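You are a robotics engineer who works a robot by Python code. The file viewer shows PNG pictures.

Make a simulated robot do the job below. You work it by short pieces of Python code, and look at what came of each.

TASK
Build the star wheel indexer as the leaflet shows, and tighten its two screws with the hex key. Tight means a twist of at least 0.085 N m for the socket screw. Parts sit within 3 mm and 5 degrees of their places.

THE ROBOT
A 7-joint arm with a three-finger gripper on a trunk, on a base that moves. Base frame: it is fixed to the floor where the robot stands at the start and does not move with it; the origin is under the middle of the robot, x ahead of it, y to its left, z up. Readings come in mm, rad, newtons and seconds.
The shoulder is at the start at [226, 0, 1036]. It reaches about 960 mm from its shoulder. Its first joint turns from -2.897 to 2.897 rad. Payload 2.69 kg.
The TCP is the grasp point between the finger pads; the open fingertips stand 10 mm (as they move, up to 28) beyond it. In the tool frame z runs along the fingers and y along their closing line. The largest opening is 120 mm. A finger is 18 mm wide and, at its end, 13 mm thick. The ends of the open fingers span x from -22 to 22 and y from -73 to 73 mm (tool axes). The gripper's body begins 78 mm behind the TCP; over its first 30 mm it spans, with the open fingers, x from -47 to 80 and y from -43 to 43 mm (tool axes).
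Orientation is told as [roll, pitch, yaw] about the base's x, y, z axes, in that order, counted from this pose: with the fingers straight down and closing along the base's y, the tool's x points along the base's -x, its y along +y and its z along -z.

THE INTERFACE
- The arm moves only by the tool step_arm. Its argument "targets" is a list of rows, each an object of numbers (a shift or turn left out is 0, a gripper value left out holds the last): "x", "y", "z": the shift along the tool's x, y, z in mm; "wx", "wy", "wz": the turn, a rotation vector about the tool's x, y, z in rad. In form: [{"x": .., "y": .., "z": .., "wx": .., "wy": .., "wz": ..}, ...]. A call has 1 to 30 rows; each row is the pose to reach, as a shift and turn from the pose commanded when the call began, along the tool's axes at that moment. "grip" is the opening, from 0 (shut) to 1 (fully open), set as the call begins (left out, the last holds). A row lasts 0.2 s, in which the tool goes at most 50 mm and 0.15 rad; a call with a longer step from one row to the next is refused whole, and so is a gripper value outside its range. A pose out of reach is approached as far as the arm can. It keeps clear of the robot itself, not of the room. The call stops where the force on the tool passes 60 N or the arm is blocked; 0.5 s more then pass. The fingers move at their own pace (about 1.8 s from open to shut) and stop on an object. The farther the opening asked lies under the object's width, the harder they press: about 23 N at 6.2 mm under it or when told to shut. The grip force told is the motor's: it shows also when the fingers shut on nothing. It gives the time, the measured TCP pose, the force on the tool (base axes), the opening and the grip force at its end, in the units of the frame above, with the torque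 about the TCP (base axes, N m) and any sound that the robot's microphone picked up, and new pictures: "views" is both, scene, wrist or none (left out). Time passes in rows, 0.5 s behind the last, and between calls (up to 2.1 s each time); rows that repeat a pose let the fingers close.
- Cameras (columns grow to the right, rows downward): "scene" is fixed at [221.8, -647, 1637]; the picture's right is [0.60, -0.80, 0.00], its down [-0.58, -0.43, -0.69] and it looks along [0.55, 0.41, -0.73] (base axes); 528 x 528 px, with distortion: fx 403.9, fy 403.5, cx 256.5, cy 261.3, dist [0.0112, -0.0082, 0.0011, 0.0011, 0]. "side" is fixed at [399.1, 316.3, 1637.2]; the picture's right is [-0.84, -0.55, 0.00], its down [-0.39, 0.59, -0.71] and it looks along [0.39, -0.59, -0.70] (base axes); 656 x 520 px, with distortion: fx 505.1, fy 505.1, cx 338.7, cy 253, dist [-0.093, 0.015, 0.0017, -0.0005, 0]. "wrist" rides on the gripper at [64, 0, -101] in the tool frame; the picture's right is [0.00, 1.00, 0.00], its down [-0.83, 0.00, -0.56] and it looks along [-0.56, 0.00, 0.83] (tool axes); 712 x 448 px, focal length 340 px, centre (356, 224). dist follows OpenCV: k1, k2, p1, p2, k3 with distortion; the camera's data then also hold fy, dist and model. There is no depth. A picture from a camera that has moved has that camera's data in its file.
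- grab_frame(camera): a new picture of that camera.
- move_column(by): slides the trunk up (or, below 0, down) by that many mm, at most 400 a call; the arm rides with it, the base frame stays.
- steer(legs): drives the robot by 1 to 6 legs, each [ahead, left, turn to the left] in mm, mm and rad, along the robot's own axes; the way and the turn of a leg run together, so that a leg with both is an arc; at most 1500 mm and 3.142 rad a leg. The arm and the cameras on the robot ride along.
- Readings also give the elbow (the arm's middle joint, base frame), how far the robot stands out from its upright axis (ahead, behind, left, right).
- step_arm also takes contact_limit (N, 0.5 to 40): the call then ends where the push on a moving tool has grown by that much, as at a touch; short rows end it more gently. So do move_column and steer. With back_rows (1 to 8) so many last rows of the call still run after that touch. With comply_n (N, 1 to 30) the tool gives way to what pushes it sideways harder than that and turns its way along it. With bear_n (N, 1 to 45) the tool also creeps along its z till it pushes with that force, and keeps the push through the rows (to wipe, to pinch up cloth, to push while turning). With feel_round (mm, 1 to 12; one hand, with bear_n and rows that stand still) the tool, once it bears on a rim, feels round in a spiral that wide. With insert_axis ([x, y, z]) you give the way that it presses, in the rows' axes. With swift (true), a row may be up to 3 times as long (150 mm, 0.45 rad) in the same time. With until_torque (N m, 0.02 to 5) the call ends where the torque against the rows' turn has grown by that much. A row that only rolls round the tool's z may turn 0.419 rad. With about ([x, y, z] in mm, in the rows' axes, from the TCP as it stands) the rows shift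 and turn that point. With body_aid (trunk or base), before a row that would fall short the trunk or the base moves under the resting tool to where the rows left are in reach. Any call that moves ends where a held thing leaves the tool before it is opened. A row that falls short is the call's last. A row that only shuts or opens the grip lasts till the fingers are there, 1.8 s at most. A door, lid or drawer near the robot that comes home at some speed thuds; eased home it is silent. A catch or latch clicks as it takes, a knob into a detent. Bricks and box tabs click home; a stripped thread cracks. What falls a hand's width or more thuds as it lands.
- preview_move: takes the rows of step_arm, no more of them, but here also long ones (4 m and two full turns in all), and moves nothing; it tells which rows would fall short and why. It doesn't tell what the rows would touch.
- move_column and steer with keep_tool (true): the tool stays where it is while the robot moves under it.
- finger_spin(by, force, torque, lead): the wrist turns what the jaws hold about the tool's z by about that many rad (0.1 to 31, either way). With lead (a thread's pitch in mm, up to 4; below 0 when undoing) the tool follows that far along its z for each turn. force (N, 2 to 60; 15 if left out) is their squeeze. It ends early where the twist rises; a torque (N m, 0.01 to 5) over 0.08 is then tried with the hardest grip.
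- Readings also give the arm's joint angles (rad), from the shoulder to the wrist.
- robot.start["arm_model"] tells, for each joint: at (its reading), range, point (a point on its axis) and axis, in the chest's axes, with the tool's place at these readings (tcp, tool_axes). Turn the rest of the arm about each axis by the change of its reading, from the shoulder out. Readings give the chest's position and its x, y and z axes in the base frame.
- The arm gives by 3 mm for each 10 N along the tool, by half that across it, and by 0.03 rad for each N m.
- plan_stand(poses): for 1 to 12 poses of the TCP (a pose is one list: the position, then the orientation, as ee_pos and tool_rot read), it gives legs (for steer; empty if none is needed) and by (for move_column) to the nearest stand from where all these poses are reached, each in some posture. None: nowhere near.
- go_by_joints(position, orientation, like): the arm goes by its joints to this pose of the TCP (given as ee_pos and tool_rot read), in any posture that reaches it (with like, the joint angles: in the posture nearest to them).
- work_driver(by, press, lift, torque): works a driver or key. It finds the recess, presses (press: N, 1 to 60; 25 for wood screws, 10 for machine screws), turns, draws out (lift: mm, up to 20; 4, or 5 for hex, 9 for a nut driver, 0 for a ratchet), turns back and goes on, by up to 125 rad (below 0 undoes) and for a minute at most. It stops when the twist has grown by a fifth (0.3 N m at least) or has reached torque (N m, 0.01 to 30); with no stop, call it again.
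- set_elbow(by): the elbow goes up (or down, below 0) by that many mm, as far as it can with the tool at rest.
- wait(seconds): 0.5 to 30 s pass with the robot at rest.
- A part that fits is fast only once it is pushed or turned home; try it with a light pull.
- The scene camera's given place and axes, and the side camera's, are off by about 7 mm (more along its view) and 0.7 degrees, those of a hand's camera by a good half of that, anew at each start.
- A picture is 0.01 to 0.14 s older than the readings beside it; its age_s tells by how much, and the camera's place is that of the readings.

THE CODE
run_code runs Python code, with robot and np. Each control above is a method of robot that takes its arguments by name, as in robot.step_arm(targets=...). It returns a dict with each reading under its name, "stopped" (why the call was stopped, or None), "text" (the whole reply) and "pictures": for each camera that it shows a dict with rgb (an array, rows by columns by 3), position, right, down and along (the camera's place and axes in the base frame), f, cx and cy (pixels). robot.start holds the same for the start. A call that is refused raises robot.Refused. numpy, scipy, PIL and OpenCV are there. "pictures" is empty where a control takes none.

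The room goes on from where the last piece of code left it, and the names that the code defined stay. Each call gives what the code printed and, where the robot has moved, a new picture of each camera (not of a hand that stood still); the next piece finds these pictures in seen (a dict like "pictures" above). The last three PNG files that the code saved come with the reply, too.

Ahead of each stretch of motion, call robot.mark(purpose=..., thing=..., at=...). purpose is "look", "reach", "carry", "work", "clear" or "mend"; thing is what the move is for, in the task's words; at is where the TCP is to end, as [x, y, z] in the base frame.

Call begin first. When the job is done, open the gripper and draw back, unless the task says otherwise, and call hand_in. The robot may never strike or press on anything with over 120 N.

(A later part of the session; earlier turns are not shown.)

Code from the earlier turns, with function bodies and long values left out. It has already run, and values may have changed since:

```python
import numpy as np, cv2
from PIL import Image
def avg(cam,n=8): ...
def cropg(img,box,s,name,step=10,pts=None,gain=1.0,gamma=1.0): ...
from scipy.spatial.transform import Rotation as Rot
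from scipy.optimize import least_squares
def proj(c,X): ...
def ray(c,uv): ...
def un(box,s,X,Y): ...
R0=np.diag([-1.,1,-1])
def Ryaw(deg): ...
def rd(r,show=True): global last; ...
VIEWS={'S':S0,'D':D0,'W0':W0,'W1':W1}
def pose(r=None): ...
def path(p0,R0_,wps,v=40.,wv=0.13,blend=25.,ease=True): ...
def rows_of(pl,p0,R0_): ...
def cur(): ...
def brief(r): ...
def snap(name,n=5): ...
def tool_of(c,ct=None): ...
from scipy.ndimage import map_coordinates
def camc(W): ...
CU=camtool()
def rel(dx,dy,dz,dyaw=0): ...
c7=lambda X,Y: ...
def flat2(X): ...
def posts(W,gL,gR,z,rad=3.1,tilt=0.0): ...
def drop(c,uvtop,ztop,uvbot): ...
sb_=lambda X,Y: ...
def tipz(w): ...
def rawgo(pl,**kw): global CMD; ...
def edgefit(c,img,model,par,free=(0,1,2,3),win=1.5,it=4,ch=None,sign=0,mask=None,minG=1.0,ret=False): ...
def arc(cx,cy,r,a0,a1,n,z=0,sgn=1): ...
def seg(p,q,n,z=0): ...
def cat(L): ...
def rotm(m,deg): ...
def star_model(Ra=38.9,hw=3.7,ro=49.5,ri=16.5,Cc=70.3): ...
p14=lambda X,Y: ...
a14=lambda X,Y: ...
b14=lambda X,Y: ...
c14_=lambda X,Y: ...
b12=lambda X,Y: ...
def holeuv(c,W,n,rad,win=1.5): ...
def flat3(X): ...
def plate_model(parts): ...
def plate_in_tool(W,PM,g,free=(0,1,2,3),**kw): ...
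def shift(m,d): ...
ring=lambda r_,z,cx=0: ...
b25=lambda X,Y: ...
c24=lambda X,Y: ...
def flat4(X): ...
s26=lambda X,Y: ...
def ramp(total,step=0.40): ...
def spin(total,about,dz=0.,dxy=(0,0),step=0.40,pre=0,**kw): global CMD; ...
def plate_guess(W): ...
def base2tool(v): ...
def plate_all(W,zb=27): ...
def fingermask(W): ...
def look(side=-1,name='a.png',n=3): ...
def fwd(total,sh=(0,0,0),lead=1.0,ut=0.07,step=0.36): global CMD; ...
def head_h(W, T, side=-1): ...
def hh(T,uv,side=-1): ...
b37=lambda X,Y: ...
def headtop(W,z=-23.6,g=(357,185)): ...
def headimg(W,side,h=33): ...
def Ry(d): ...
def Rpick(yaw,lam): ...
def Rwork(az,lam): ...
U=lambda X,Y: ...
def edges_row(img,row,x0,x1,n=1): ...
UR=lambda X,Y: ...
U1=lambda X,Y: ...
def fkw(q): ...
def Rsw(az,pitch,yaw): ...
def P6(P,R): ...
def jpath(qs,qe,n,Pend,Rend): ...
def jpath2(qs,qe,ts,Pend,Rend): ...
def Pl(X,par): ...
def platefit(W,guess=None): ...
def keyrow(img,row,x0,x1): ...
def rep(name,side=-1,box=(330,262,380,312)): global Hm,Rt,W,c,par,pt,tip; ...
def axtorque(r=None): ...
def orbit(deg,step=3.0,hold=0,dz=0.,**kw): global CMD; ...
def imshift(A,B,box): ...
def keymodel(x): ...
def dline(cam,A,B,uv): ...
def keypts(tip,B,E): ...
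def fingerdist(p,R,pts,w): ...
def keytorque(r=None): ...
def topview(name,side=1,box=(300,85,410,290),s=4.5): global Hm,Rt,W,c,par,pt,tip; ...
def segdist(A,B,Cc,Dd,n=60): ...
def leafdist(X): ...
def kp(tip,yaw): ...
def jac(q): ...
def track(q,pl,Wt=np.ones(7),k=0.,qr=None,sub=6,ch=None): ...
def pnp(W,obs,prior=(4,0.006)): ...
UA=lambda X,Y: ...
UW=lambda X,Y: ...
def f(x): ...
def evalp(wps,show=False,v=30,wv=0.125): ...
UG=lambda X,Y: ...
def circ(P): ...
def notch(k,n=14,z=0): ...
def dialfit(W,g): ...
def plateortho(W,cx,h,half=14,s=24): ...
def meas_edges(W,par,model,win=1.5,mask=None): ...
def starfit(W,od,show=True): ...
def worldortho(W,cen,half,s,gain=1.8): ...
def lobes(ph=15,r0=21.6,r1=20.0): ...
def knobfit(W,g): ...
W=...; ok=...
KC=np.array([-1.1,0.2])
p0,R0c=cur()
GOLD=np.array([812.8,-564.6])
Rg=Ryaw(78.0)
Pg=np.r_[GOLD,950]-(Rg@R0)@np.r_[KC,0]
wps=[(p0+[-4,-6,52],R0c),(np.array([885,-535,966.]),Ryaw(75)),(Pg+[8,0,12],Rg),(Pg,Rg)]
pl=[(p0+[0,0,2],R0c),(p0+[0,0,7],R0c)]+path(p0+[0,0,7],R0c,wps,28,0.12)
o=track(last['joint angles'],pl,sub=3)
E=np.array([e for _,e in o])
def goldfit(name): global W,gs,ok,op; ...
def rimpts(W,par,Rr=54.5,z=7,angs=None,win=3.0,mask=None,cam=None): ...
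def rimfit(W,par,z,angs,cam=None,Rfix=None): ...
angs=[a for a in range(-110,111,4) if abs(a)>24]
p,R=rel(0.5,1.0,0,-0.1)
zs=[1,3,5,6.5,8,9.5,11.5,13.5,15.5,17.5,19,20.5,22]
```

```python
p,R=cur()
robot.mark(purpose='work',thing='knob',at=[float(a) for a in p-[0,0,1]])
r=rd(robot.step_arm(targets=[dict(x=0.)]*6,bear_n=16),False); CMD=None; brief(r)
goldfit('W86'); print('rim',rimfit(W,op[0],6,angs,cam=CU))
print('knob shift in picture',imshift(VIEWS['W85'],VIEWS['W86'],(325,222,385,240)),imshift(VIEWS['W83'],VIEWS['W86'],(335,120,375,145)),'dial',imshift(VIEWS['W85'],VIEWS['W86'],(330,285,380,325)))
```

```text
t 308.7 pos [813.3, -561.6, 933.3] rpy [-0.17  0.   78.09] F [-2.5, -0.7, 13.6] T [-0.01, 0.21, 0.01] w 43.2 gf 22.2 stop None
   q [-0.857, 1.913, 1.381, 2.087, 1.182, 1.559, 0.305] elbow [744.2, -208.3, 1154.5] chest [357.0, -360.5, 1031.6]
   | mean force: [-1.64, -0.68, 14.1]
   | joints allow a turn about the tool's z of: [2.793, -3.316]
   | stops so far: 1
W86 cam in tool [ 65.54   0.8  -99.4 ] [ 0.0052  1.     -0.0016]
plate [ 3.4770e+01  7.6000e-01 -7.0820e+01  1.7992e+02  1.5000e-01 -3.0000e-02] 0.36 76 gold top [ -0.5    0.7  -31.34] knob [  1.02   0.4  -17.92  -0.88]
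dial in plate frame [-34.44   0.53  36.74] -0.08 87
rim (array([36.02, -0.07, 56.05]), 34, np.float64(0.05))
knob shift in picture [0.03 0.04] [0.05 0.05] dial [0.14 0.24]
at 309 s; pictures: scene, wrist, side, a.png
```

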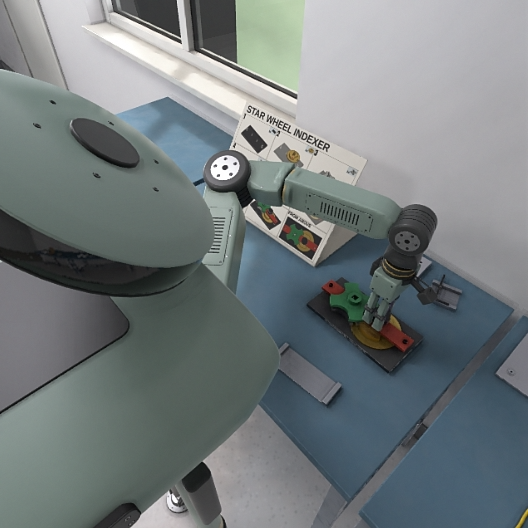

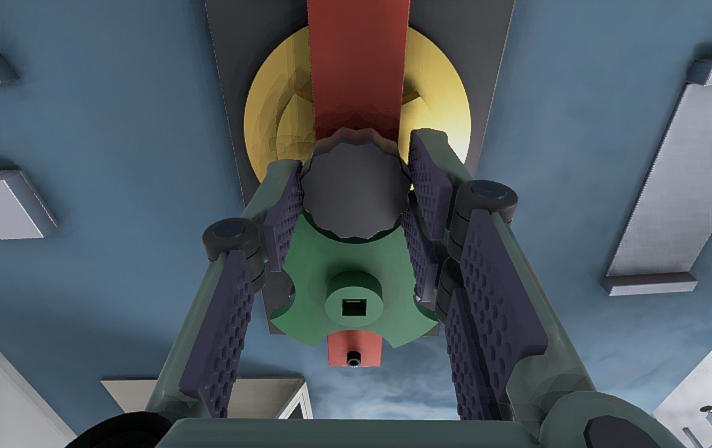

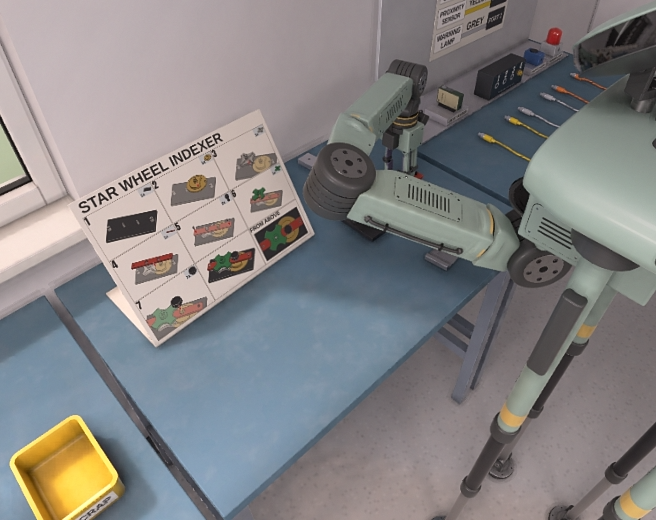

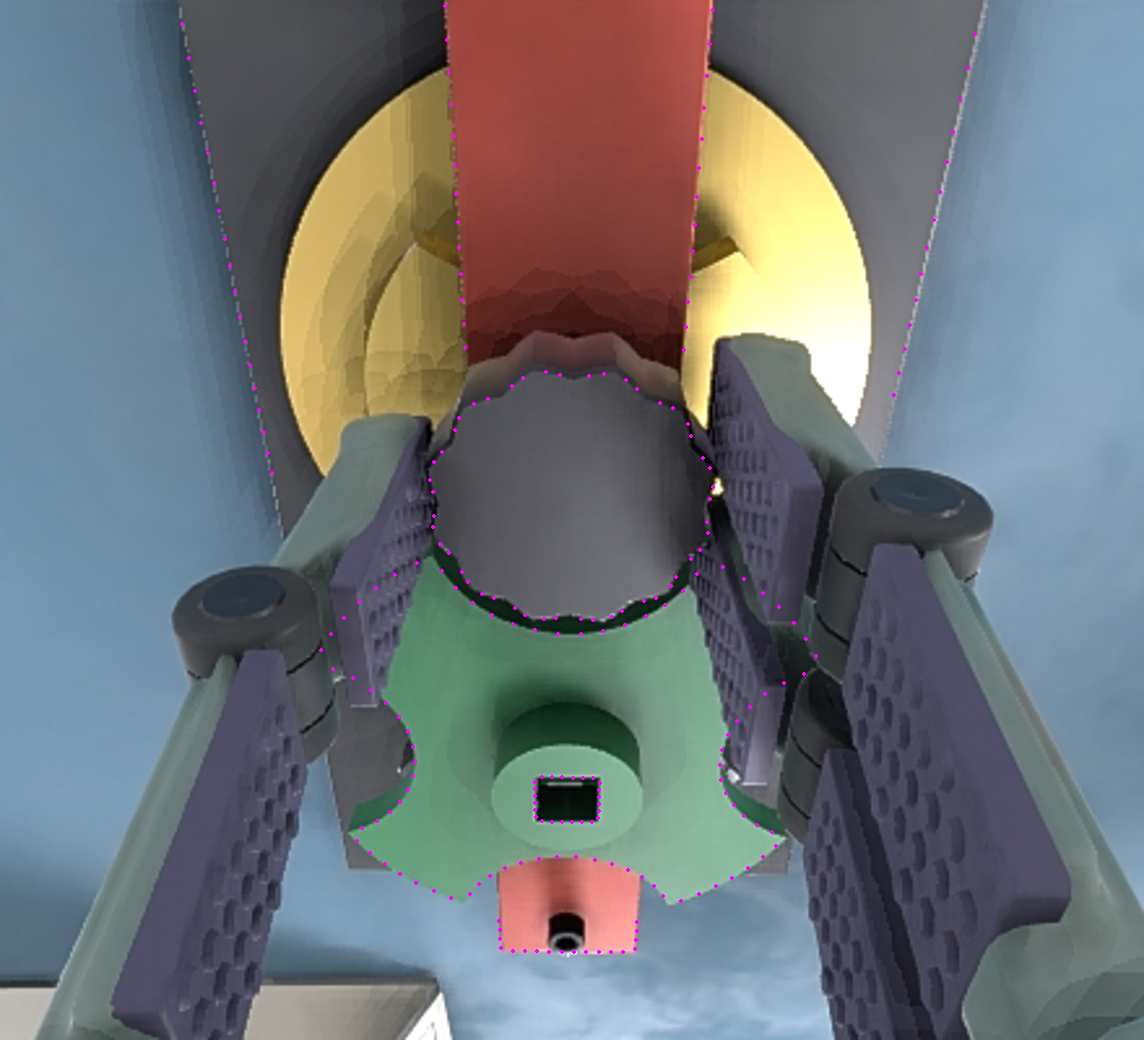

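```python
for n in ('W74','W75','W78','W79','W81','W82','W83','W84','W85','W86'):
    print(n,tool_of(camc(VIEWS[n]))[0].round(2),VIEWS[n]['ee'][0])
# plate height in the hand's frame while the knob stood on the bench
for n in ('W81','W82','W83'):
    Wv=VIEWS[n]; g=plate_guess(Wv); m=fingermask(Wv)
    mod=cat([seg((-120.1,62),(-120.1,-62),24),seg((-117,64.6),(-40,64.6),24),seg((-117.5,15),(-117.5,-15),10,z=27),seg((-60,18.1),(-116,18.1),20,z=27)])
    o=edgefit(CU,Wv['f32'],mod,g,free=(0,1,2),win=1.8,it=4,mask=m,minG=4); print(n,g[:3].round(2),o[0][:3].round(2),o[1].round(2),o[2])
a=cropg(VIEWS['W44']['f32'],(450,185,495,225),16,'a.png',step=5,gain=1.2); b=cropg(VIEWS['W45']['f32'],(460,152,505,192),16,'a.png',step=5,gain=1.2)
im=Image.new('RGB',(a.width+b.width,a.height)); im.paste(a,(0,0)); im.paste(b,(a.width,0)); im.save('a.png')
cropg(VIEWS['W68']['f32'],(305,320,365,380),14,'b.png',step=5,gain=1.2)
```

```text
W74 [818.3   61.25 888.52] [819.   63.5 888.6]
W75 [816.37  63.15 888.92] [816.2  62.8 888. ]
W78 [ 827.57 -493.99  929.74] [ 828.2 -495.1  929.6]
W79 [ 827.65 -493.91  929.76] [ 828.3 -495.   929.6]
W81 [ 967.12 -436.47  921.93] [ 966.5 -435.5  921.1]
W82 [ 965.51 -437.35  891.07] [ 966.3 -438.6  889.1]
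W83 [ 965.46 -437.37  891.17] [ 966.3 -438.7  889.2]
W84 [ 812.92 -563.64  949.34] [ 812.5 -563.8  949.5]
W85 [ 812.47 -561.97  933.15] [ 813.2 -561.7  933.4]
W86 [ 811.01 -562.07  932.03] [ 813.3 -561.6  933.3]
W81 [-143.18   99.48  -60.9 ] [-142.75  101.51  -58.83] 0.25 49
W82 [-141.93   98.49  -29.42] [-138.33   98.7   -31.71] 0.41 39
W83 [-141.9    98.46  -29.47] [-138.33   98.76  -31.91] 0.28 41
at 309 s; pictures: a.png, b.png
```

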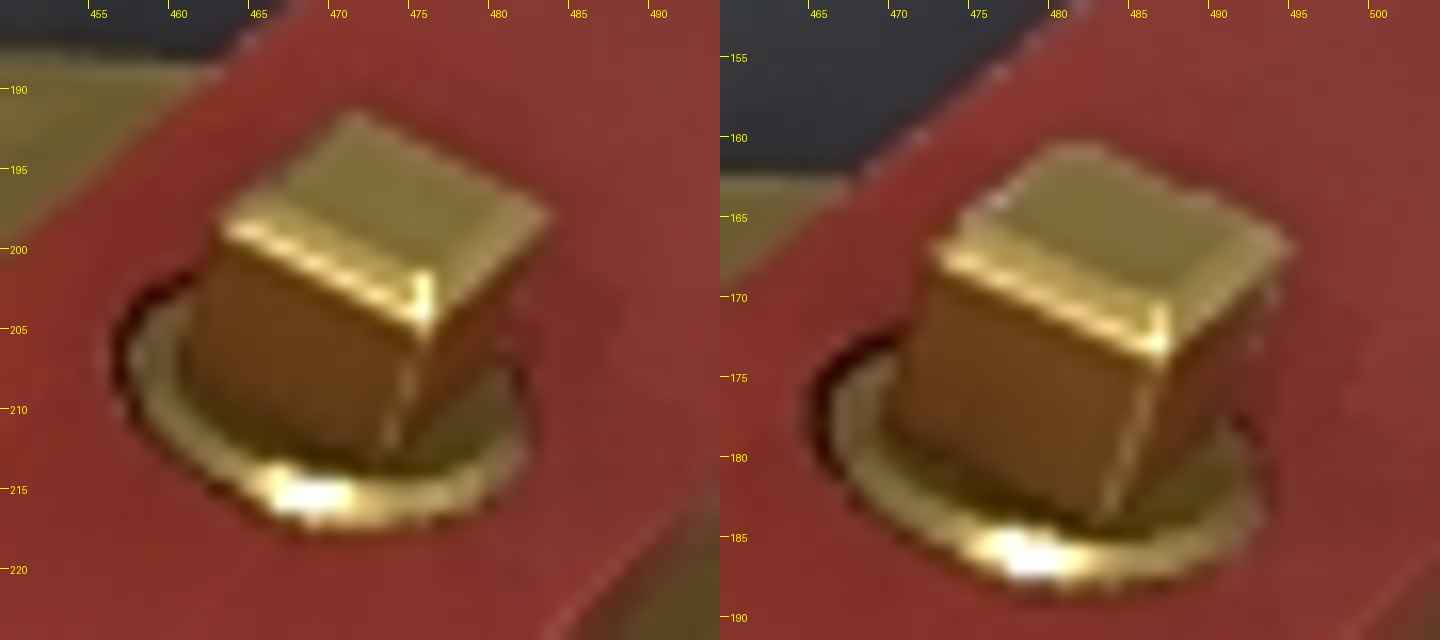

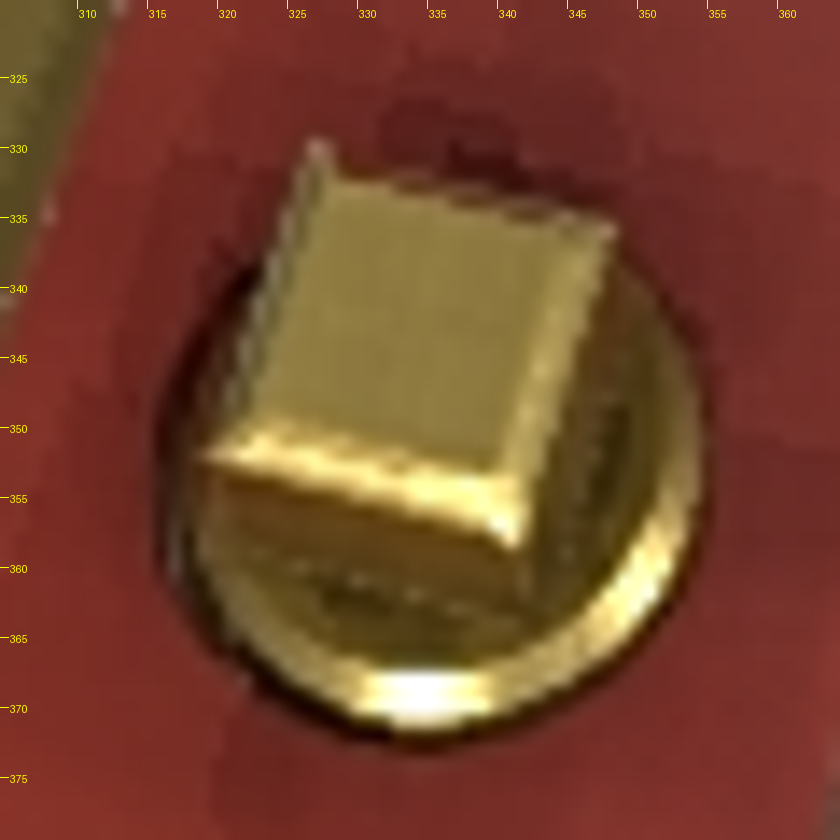

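```python
p0,R0c=pose(); CMD=None
Pe=np.array([775,-600,1040.])
robot.mark(purpose='clear',thing='knob',at=[float(a) for a in Pe])
base=p0-[0,0,3.5]   # commanded pose lies under the measured one while pressing
pl=[(base+[0,0,2],R0c),(base+[0,0,3.5],R0c),(base+[0,0,7],R0c)]+path(base+[0,0,7],R0c,[(p0+[0,0,45],R0c),(Pe,R0c)],22,0.12)
pl+=[pl[-1]]
o=track(last['joint angles'],pl,sub=3); E=np.array([e for _,e in o]); print(len(pl),E[:,2].min(),E[:,2].max(),o[-1][0].round(2))
rows=rows_of(pl,base,R0c); t=robot.preview_move(targets=rows)['text']; print(t)
r=rd(robot.step_arm(targets=rows,grip=1.0),False); brief(r)
W=snap('W87',10); S,_=avg('scene',10); D,_=avg('side',10)
cropg(W['f32'],(176,0,536,300),3.6,'a.png',step=0,gain=1.25,gamma=0.9)
cropg(S['f32'],(280,230,480,390),6,'b.png',step=0,gain=1.2,gamma=0.85)
```

```text
12 1158.3062491892247 1214.4648348780559 [-0.77  2.07  1.19  1.97  0.97  1.68  0.24]
every row is in reach
t 311.3 pos [775.7, -599.0, 1036.6] rpy [-0.29 -0.23 78.09] F [1.1, -0.8, -0.4] T [-0.02, 0.02, 0.01] w 119.4 gf 0.1 stop None
   q [-0.745, 2.016, 1.171, 1.972, 1.005, 1.73, 0.202] elbow [747.7, -245.8, 1196.6] chest [357.9, -361.3, 1029.6]
   | joints allow a turn about the tool's z of: [2.967, -3.316]
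   | stops so far: 1
W87 cam in tool [  65.31   -0.97 -100.96] [ 5.1e-03  1.0e+00 -8.0e-04]
at 311 s; pictures: scene, wrist, side, a.png, b.png
```

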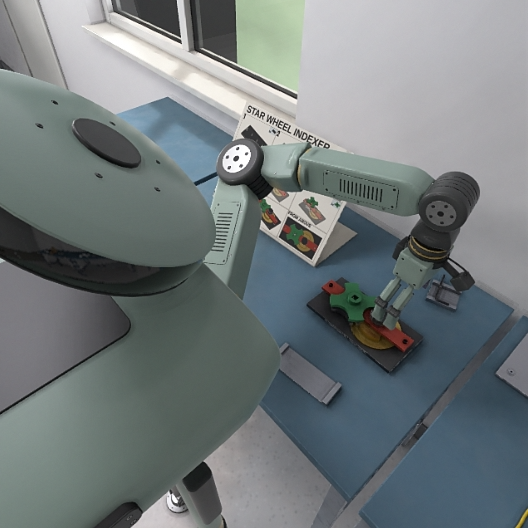

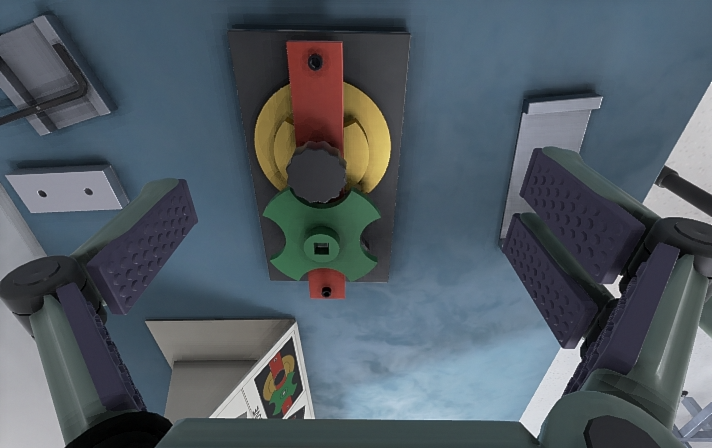

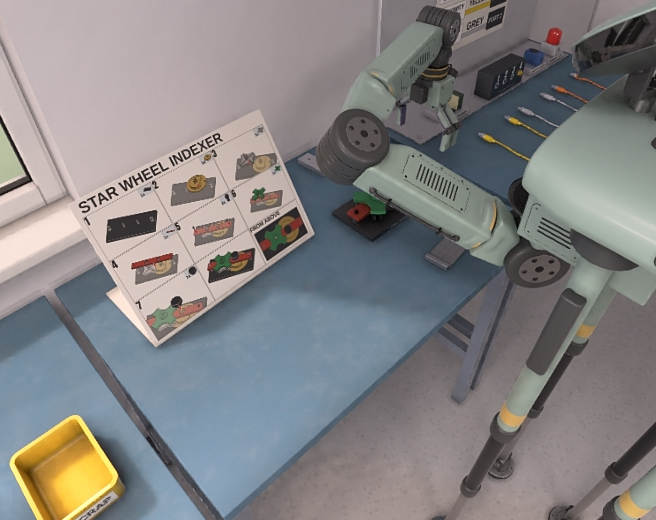

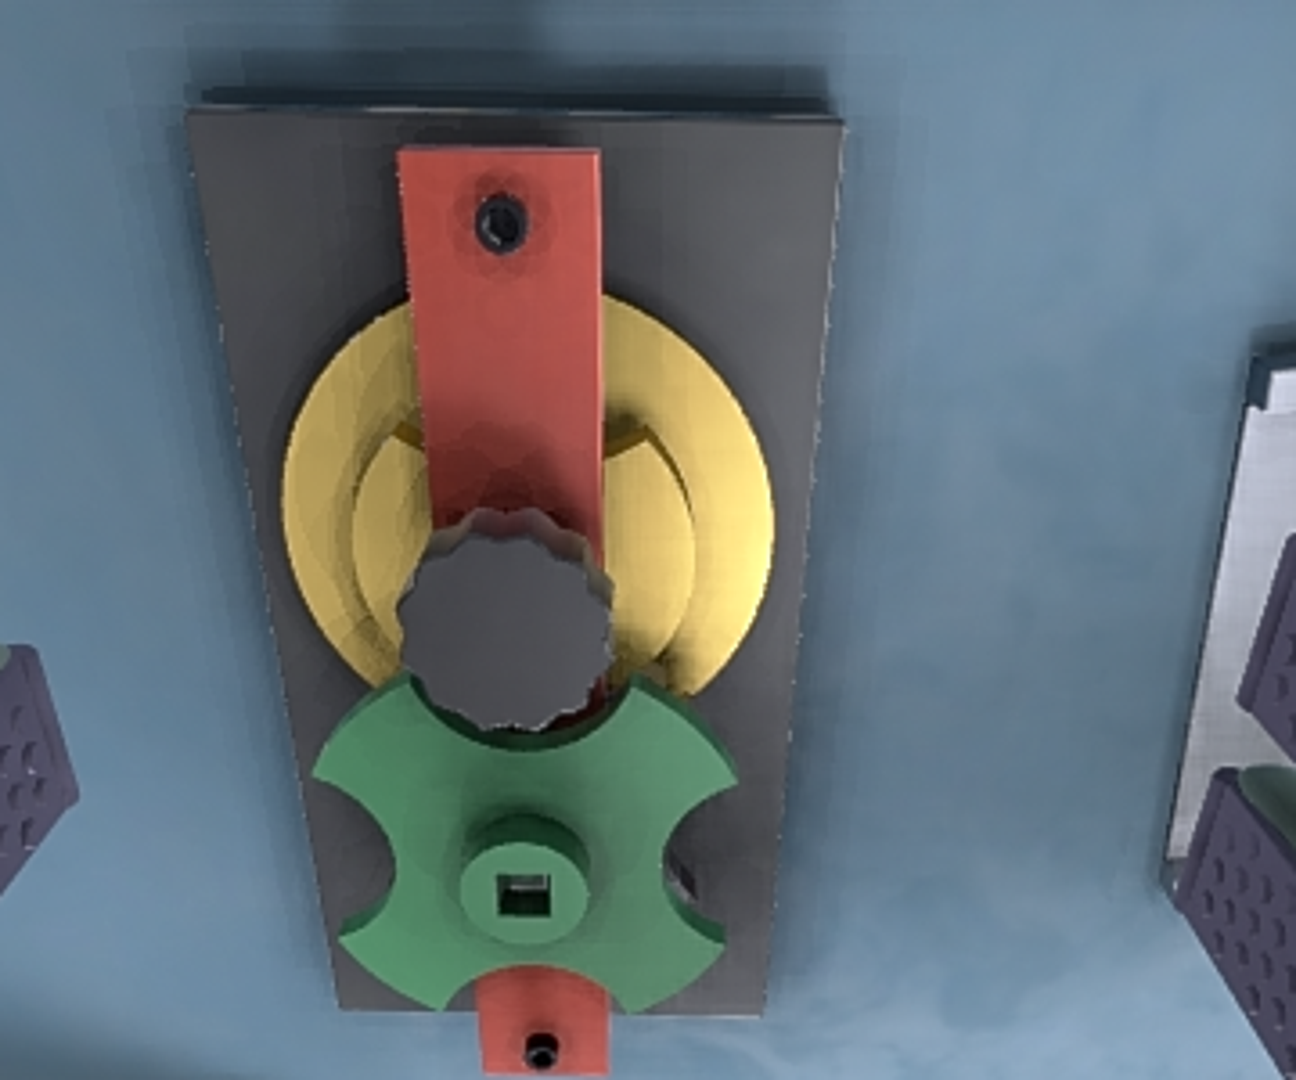

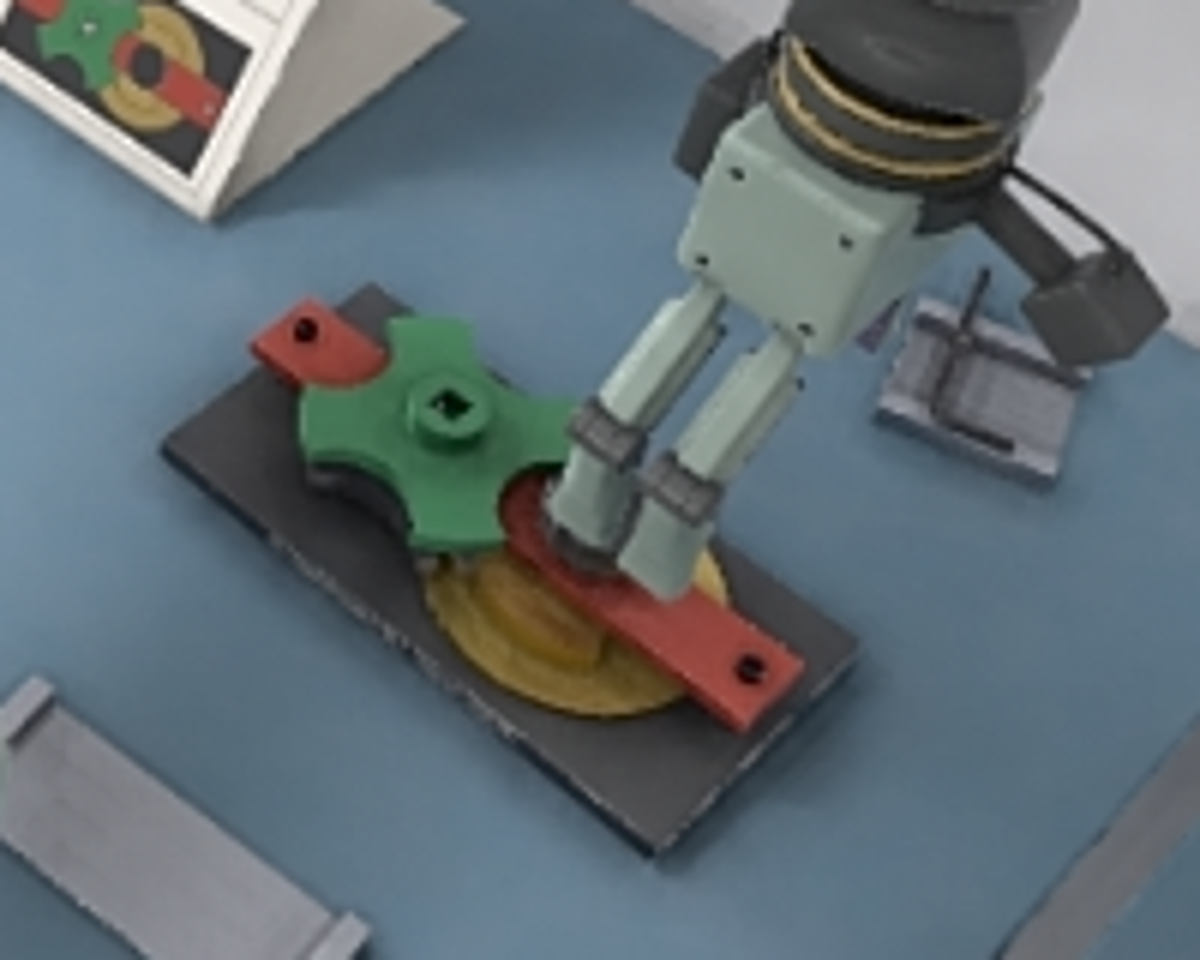

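```python
par,T,o=plate_all(W); print('plate',par.round(2),round(o[1],2),o[2])
Rp=Rot.from_euler('zxy',np.radians(par[3:6])).as_matrix()
od=dialfit(W,np.r_[T((-35.25,0,36.7)),par[3],0,0]); print('dial',(Rp.T@(od[0][:3]-par[:3])).round(2),round(od[0][3]-par[3],2))
ok=knobfit(W,np.r_[T((35.25,0,55)),par[3],0,0]); print('knob',(Rp.T@(ok[0][:3]-par[:3])).round(2),round(ok[0][3]-par[3],2))
UF=lambda X,Y: un((176,0,536,300),3.6,X,Y)
def inplate(uv,z):
    d=ray(CU,uv)[0]@Rp; o_=Rp.T@(CU['position']-par[:3]); return o_+d*(z-o_[2])/d[2]
hl,hr=inplate(UF(393,434),17),inplate(UF(650,440),17); print('driver horns',hl.round(1),hr.round(1),'angle',np.degrees(np.arctan((hl[0]-hr[0])/(hl[1]-hr[1]))).round(2))
print('screws',inplate(UF(502,225),33).round(1),inplate(UF(541,1053),33).round(1))
S0=VIEWS['S']; S0={'f32':S0.get('f32',S0['rgb'].astype(np.float32))}
for nm,box in [('plate',(382,360,398,375)),('bridge rack',(318,380,345,408)),('key rack',(425,295,450,310)),('leaflet',(305,245,345,270))]: print(nm,imshift(S0,S,box))
```

```text
plate [ 7.6650e+01 -2.7340e+01 -1.7521e+02  1.7979e+02  0.0000e+00  1.5000e-01] 0.2 121
dial [-35.76   0.52  37.36] -0.5
knob [31.57  1.19 51.73] -0.26
driver horns [61.6 26.5 17. ] [ 61.1 -27.5  17. ] angle 0.57
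screws [104.4  -0.4  33. ] [-103.4    0.3   33. ]
plate [-0.03 -0.2 ]
bridge rack [-0.1  -0.21]
key rack [-0.12  0.24]
leaflet [ 0. -0.]
at 311 s; pictures: none, as the robot has not moved
```

```python
mdl=[T((35.25+22*np.cos(a),22*np.sin(a),55.0)) for a in np.radians(np.arange(15,360,30))]+[T((35.25+22*np.cos(a),22*np.sin(a),39.5)) for a in np.radians([-45,-15,15,45])]
a=cropg(W['f32'],(275,130,360,215),9,'a.png',step=10,gain=1.6,gamma=0.9,pts=list(proj(CU,mdl)))
W6=VIEWS['W86']; p6=op[0]; mdl=[Pl((35.25+0.8+22*np.cos(a),22*np.sin(a),55.0),p6) for a in np.radians(np.arange(15,360,30))]+[Pl((35.25+0.8+22*np.cos(a),22*np.sin(a),39.5),p6) for a in np.radians([-45,-15,15,45])]
b=cropg(W6['f32'],(285,110,425,250),5.46,'a.png',step=10,gain=1.6,gamma=0.9,pts=list(proj(CU,mdl)))
im=Image.new('RGB',(a.width+b.width,a.height)); im.paste(a,(0,0)); im.paste(b,(a.width,0)); im.save('a.png')
print('rim',rimfit(W,par,6,angs,cam=CU))
```

```text
rim (array([3.428e+01, 3.000e-02, 5.608e+01]), 44, np.float64(0.1))
at 311 s; pictures: a.png
```

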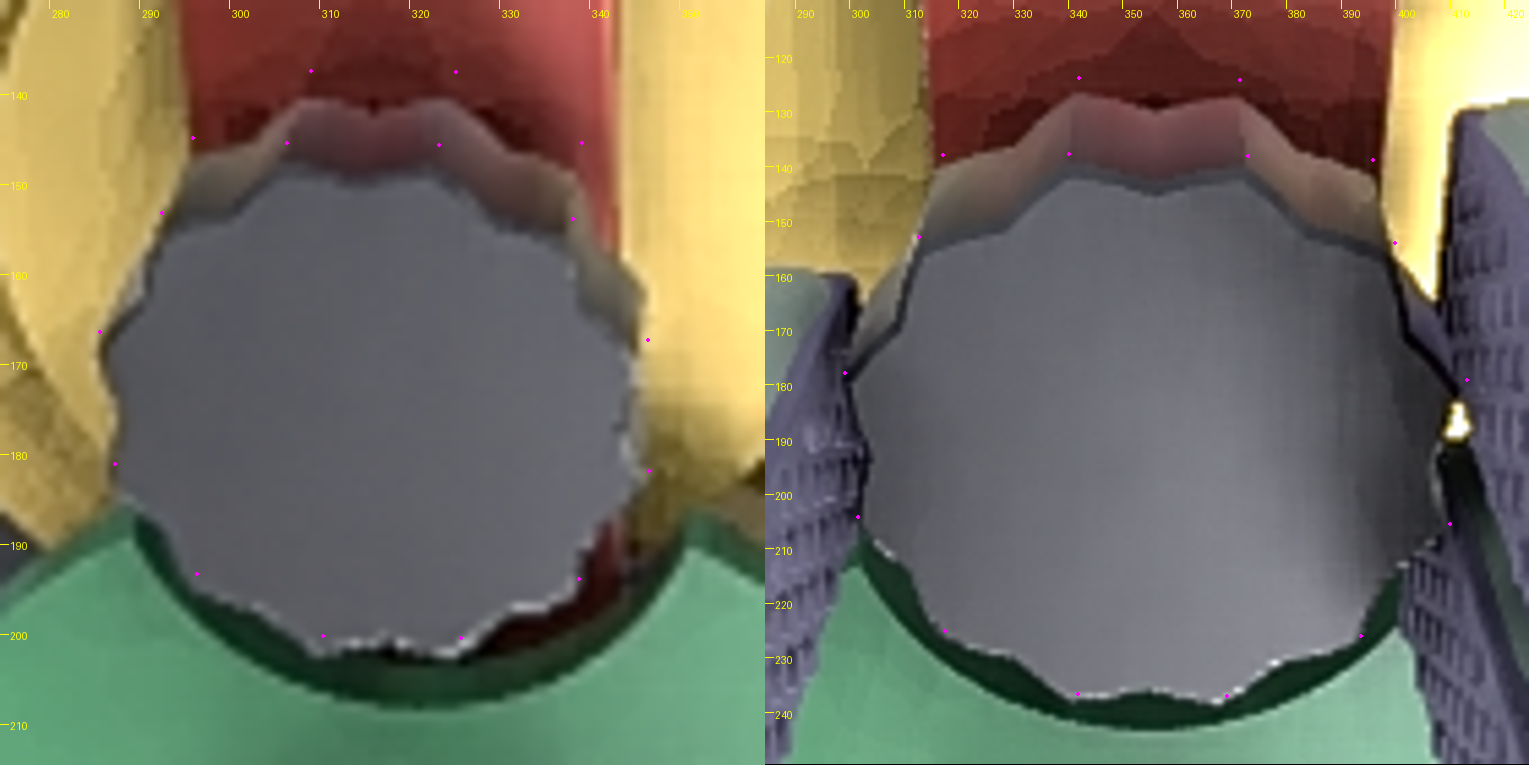

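Request:
hand_in()

```text
Handed in.
```

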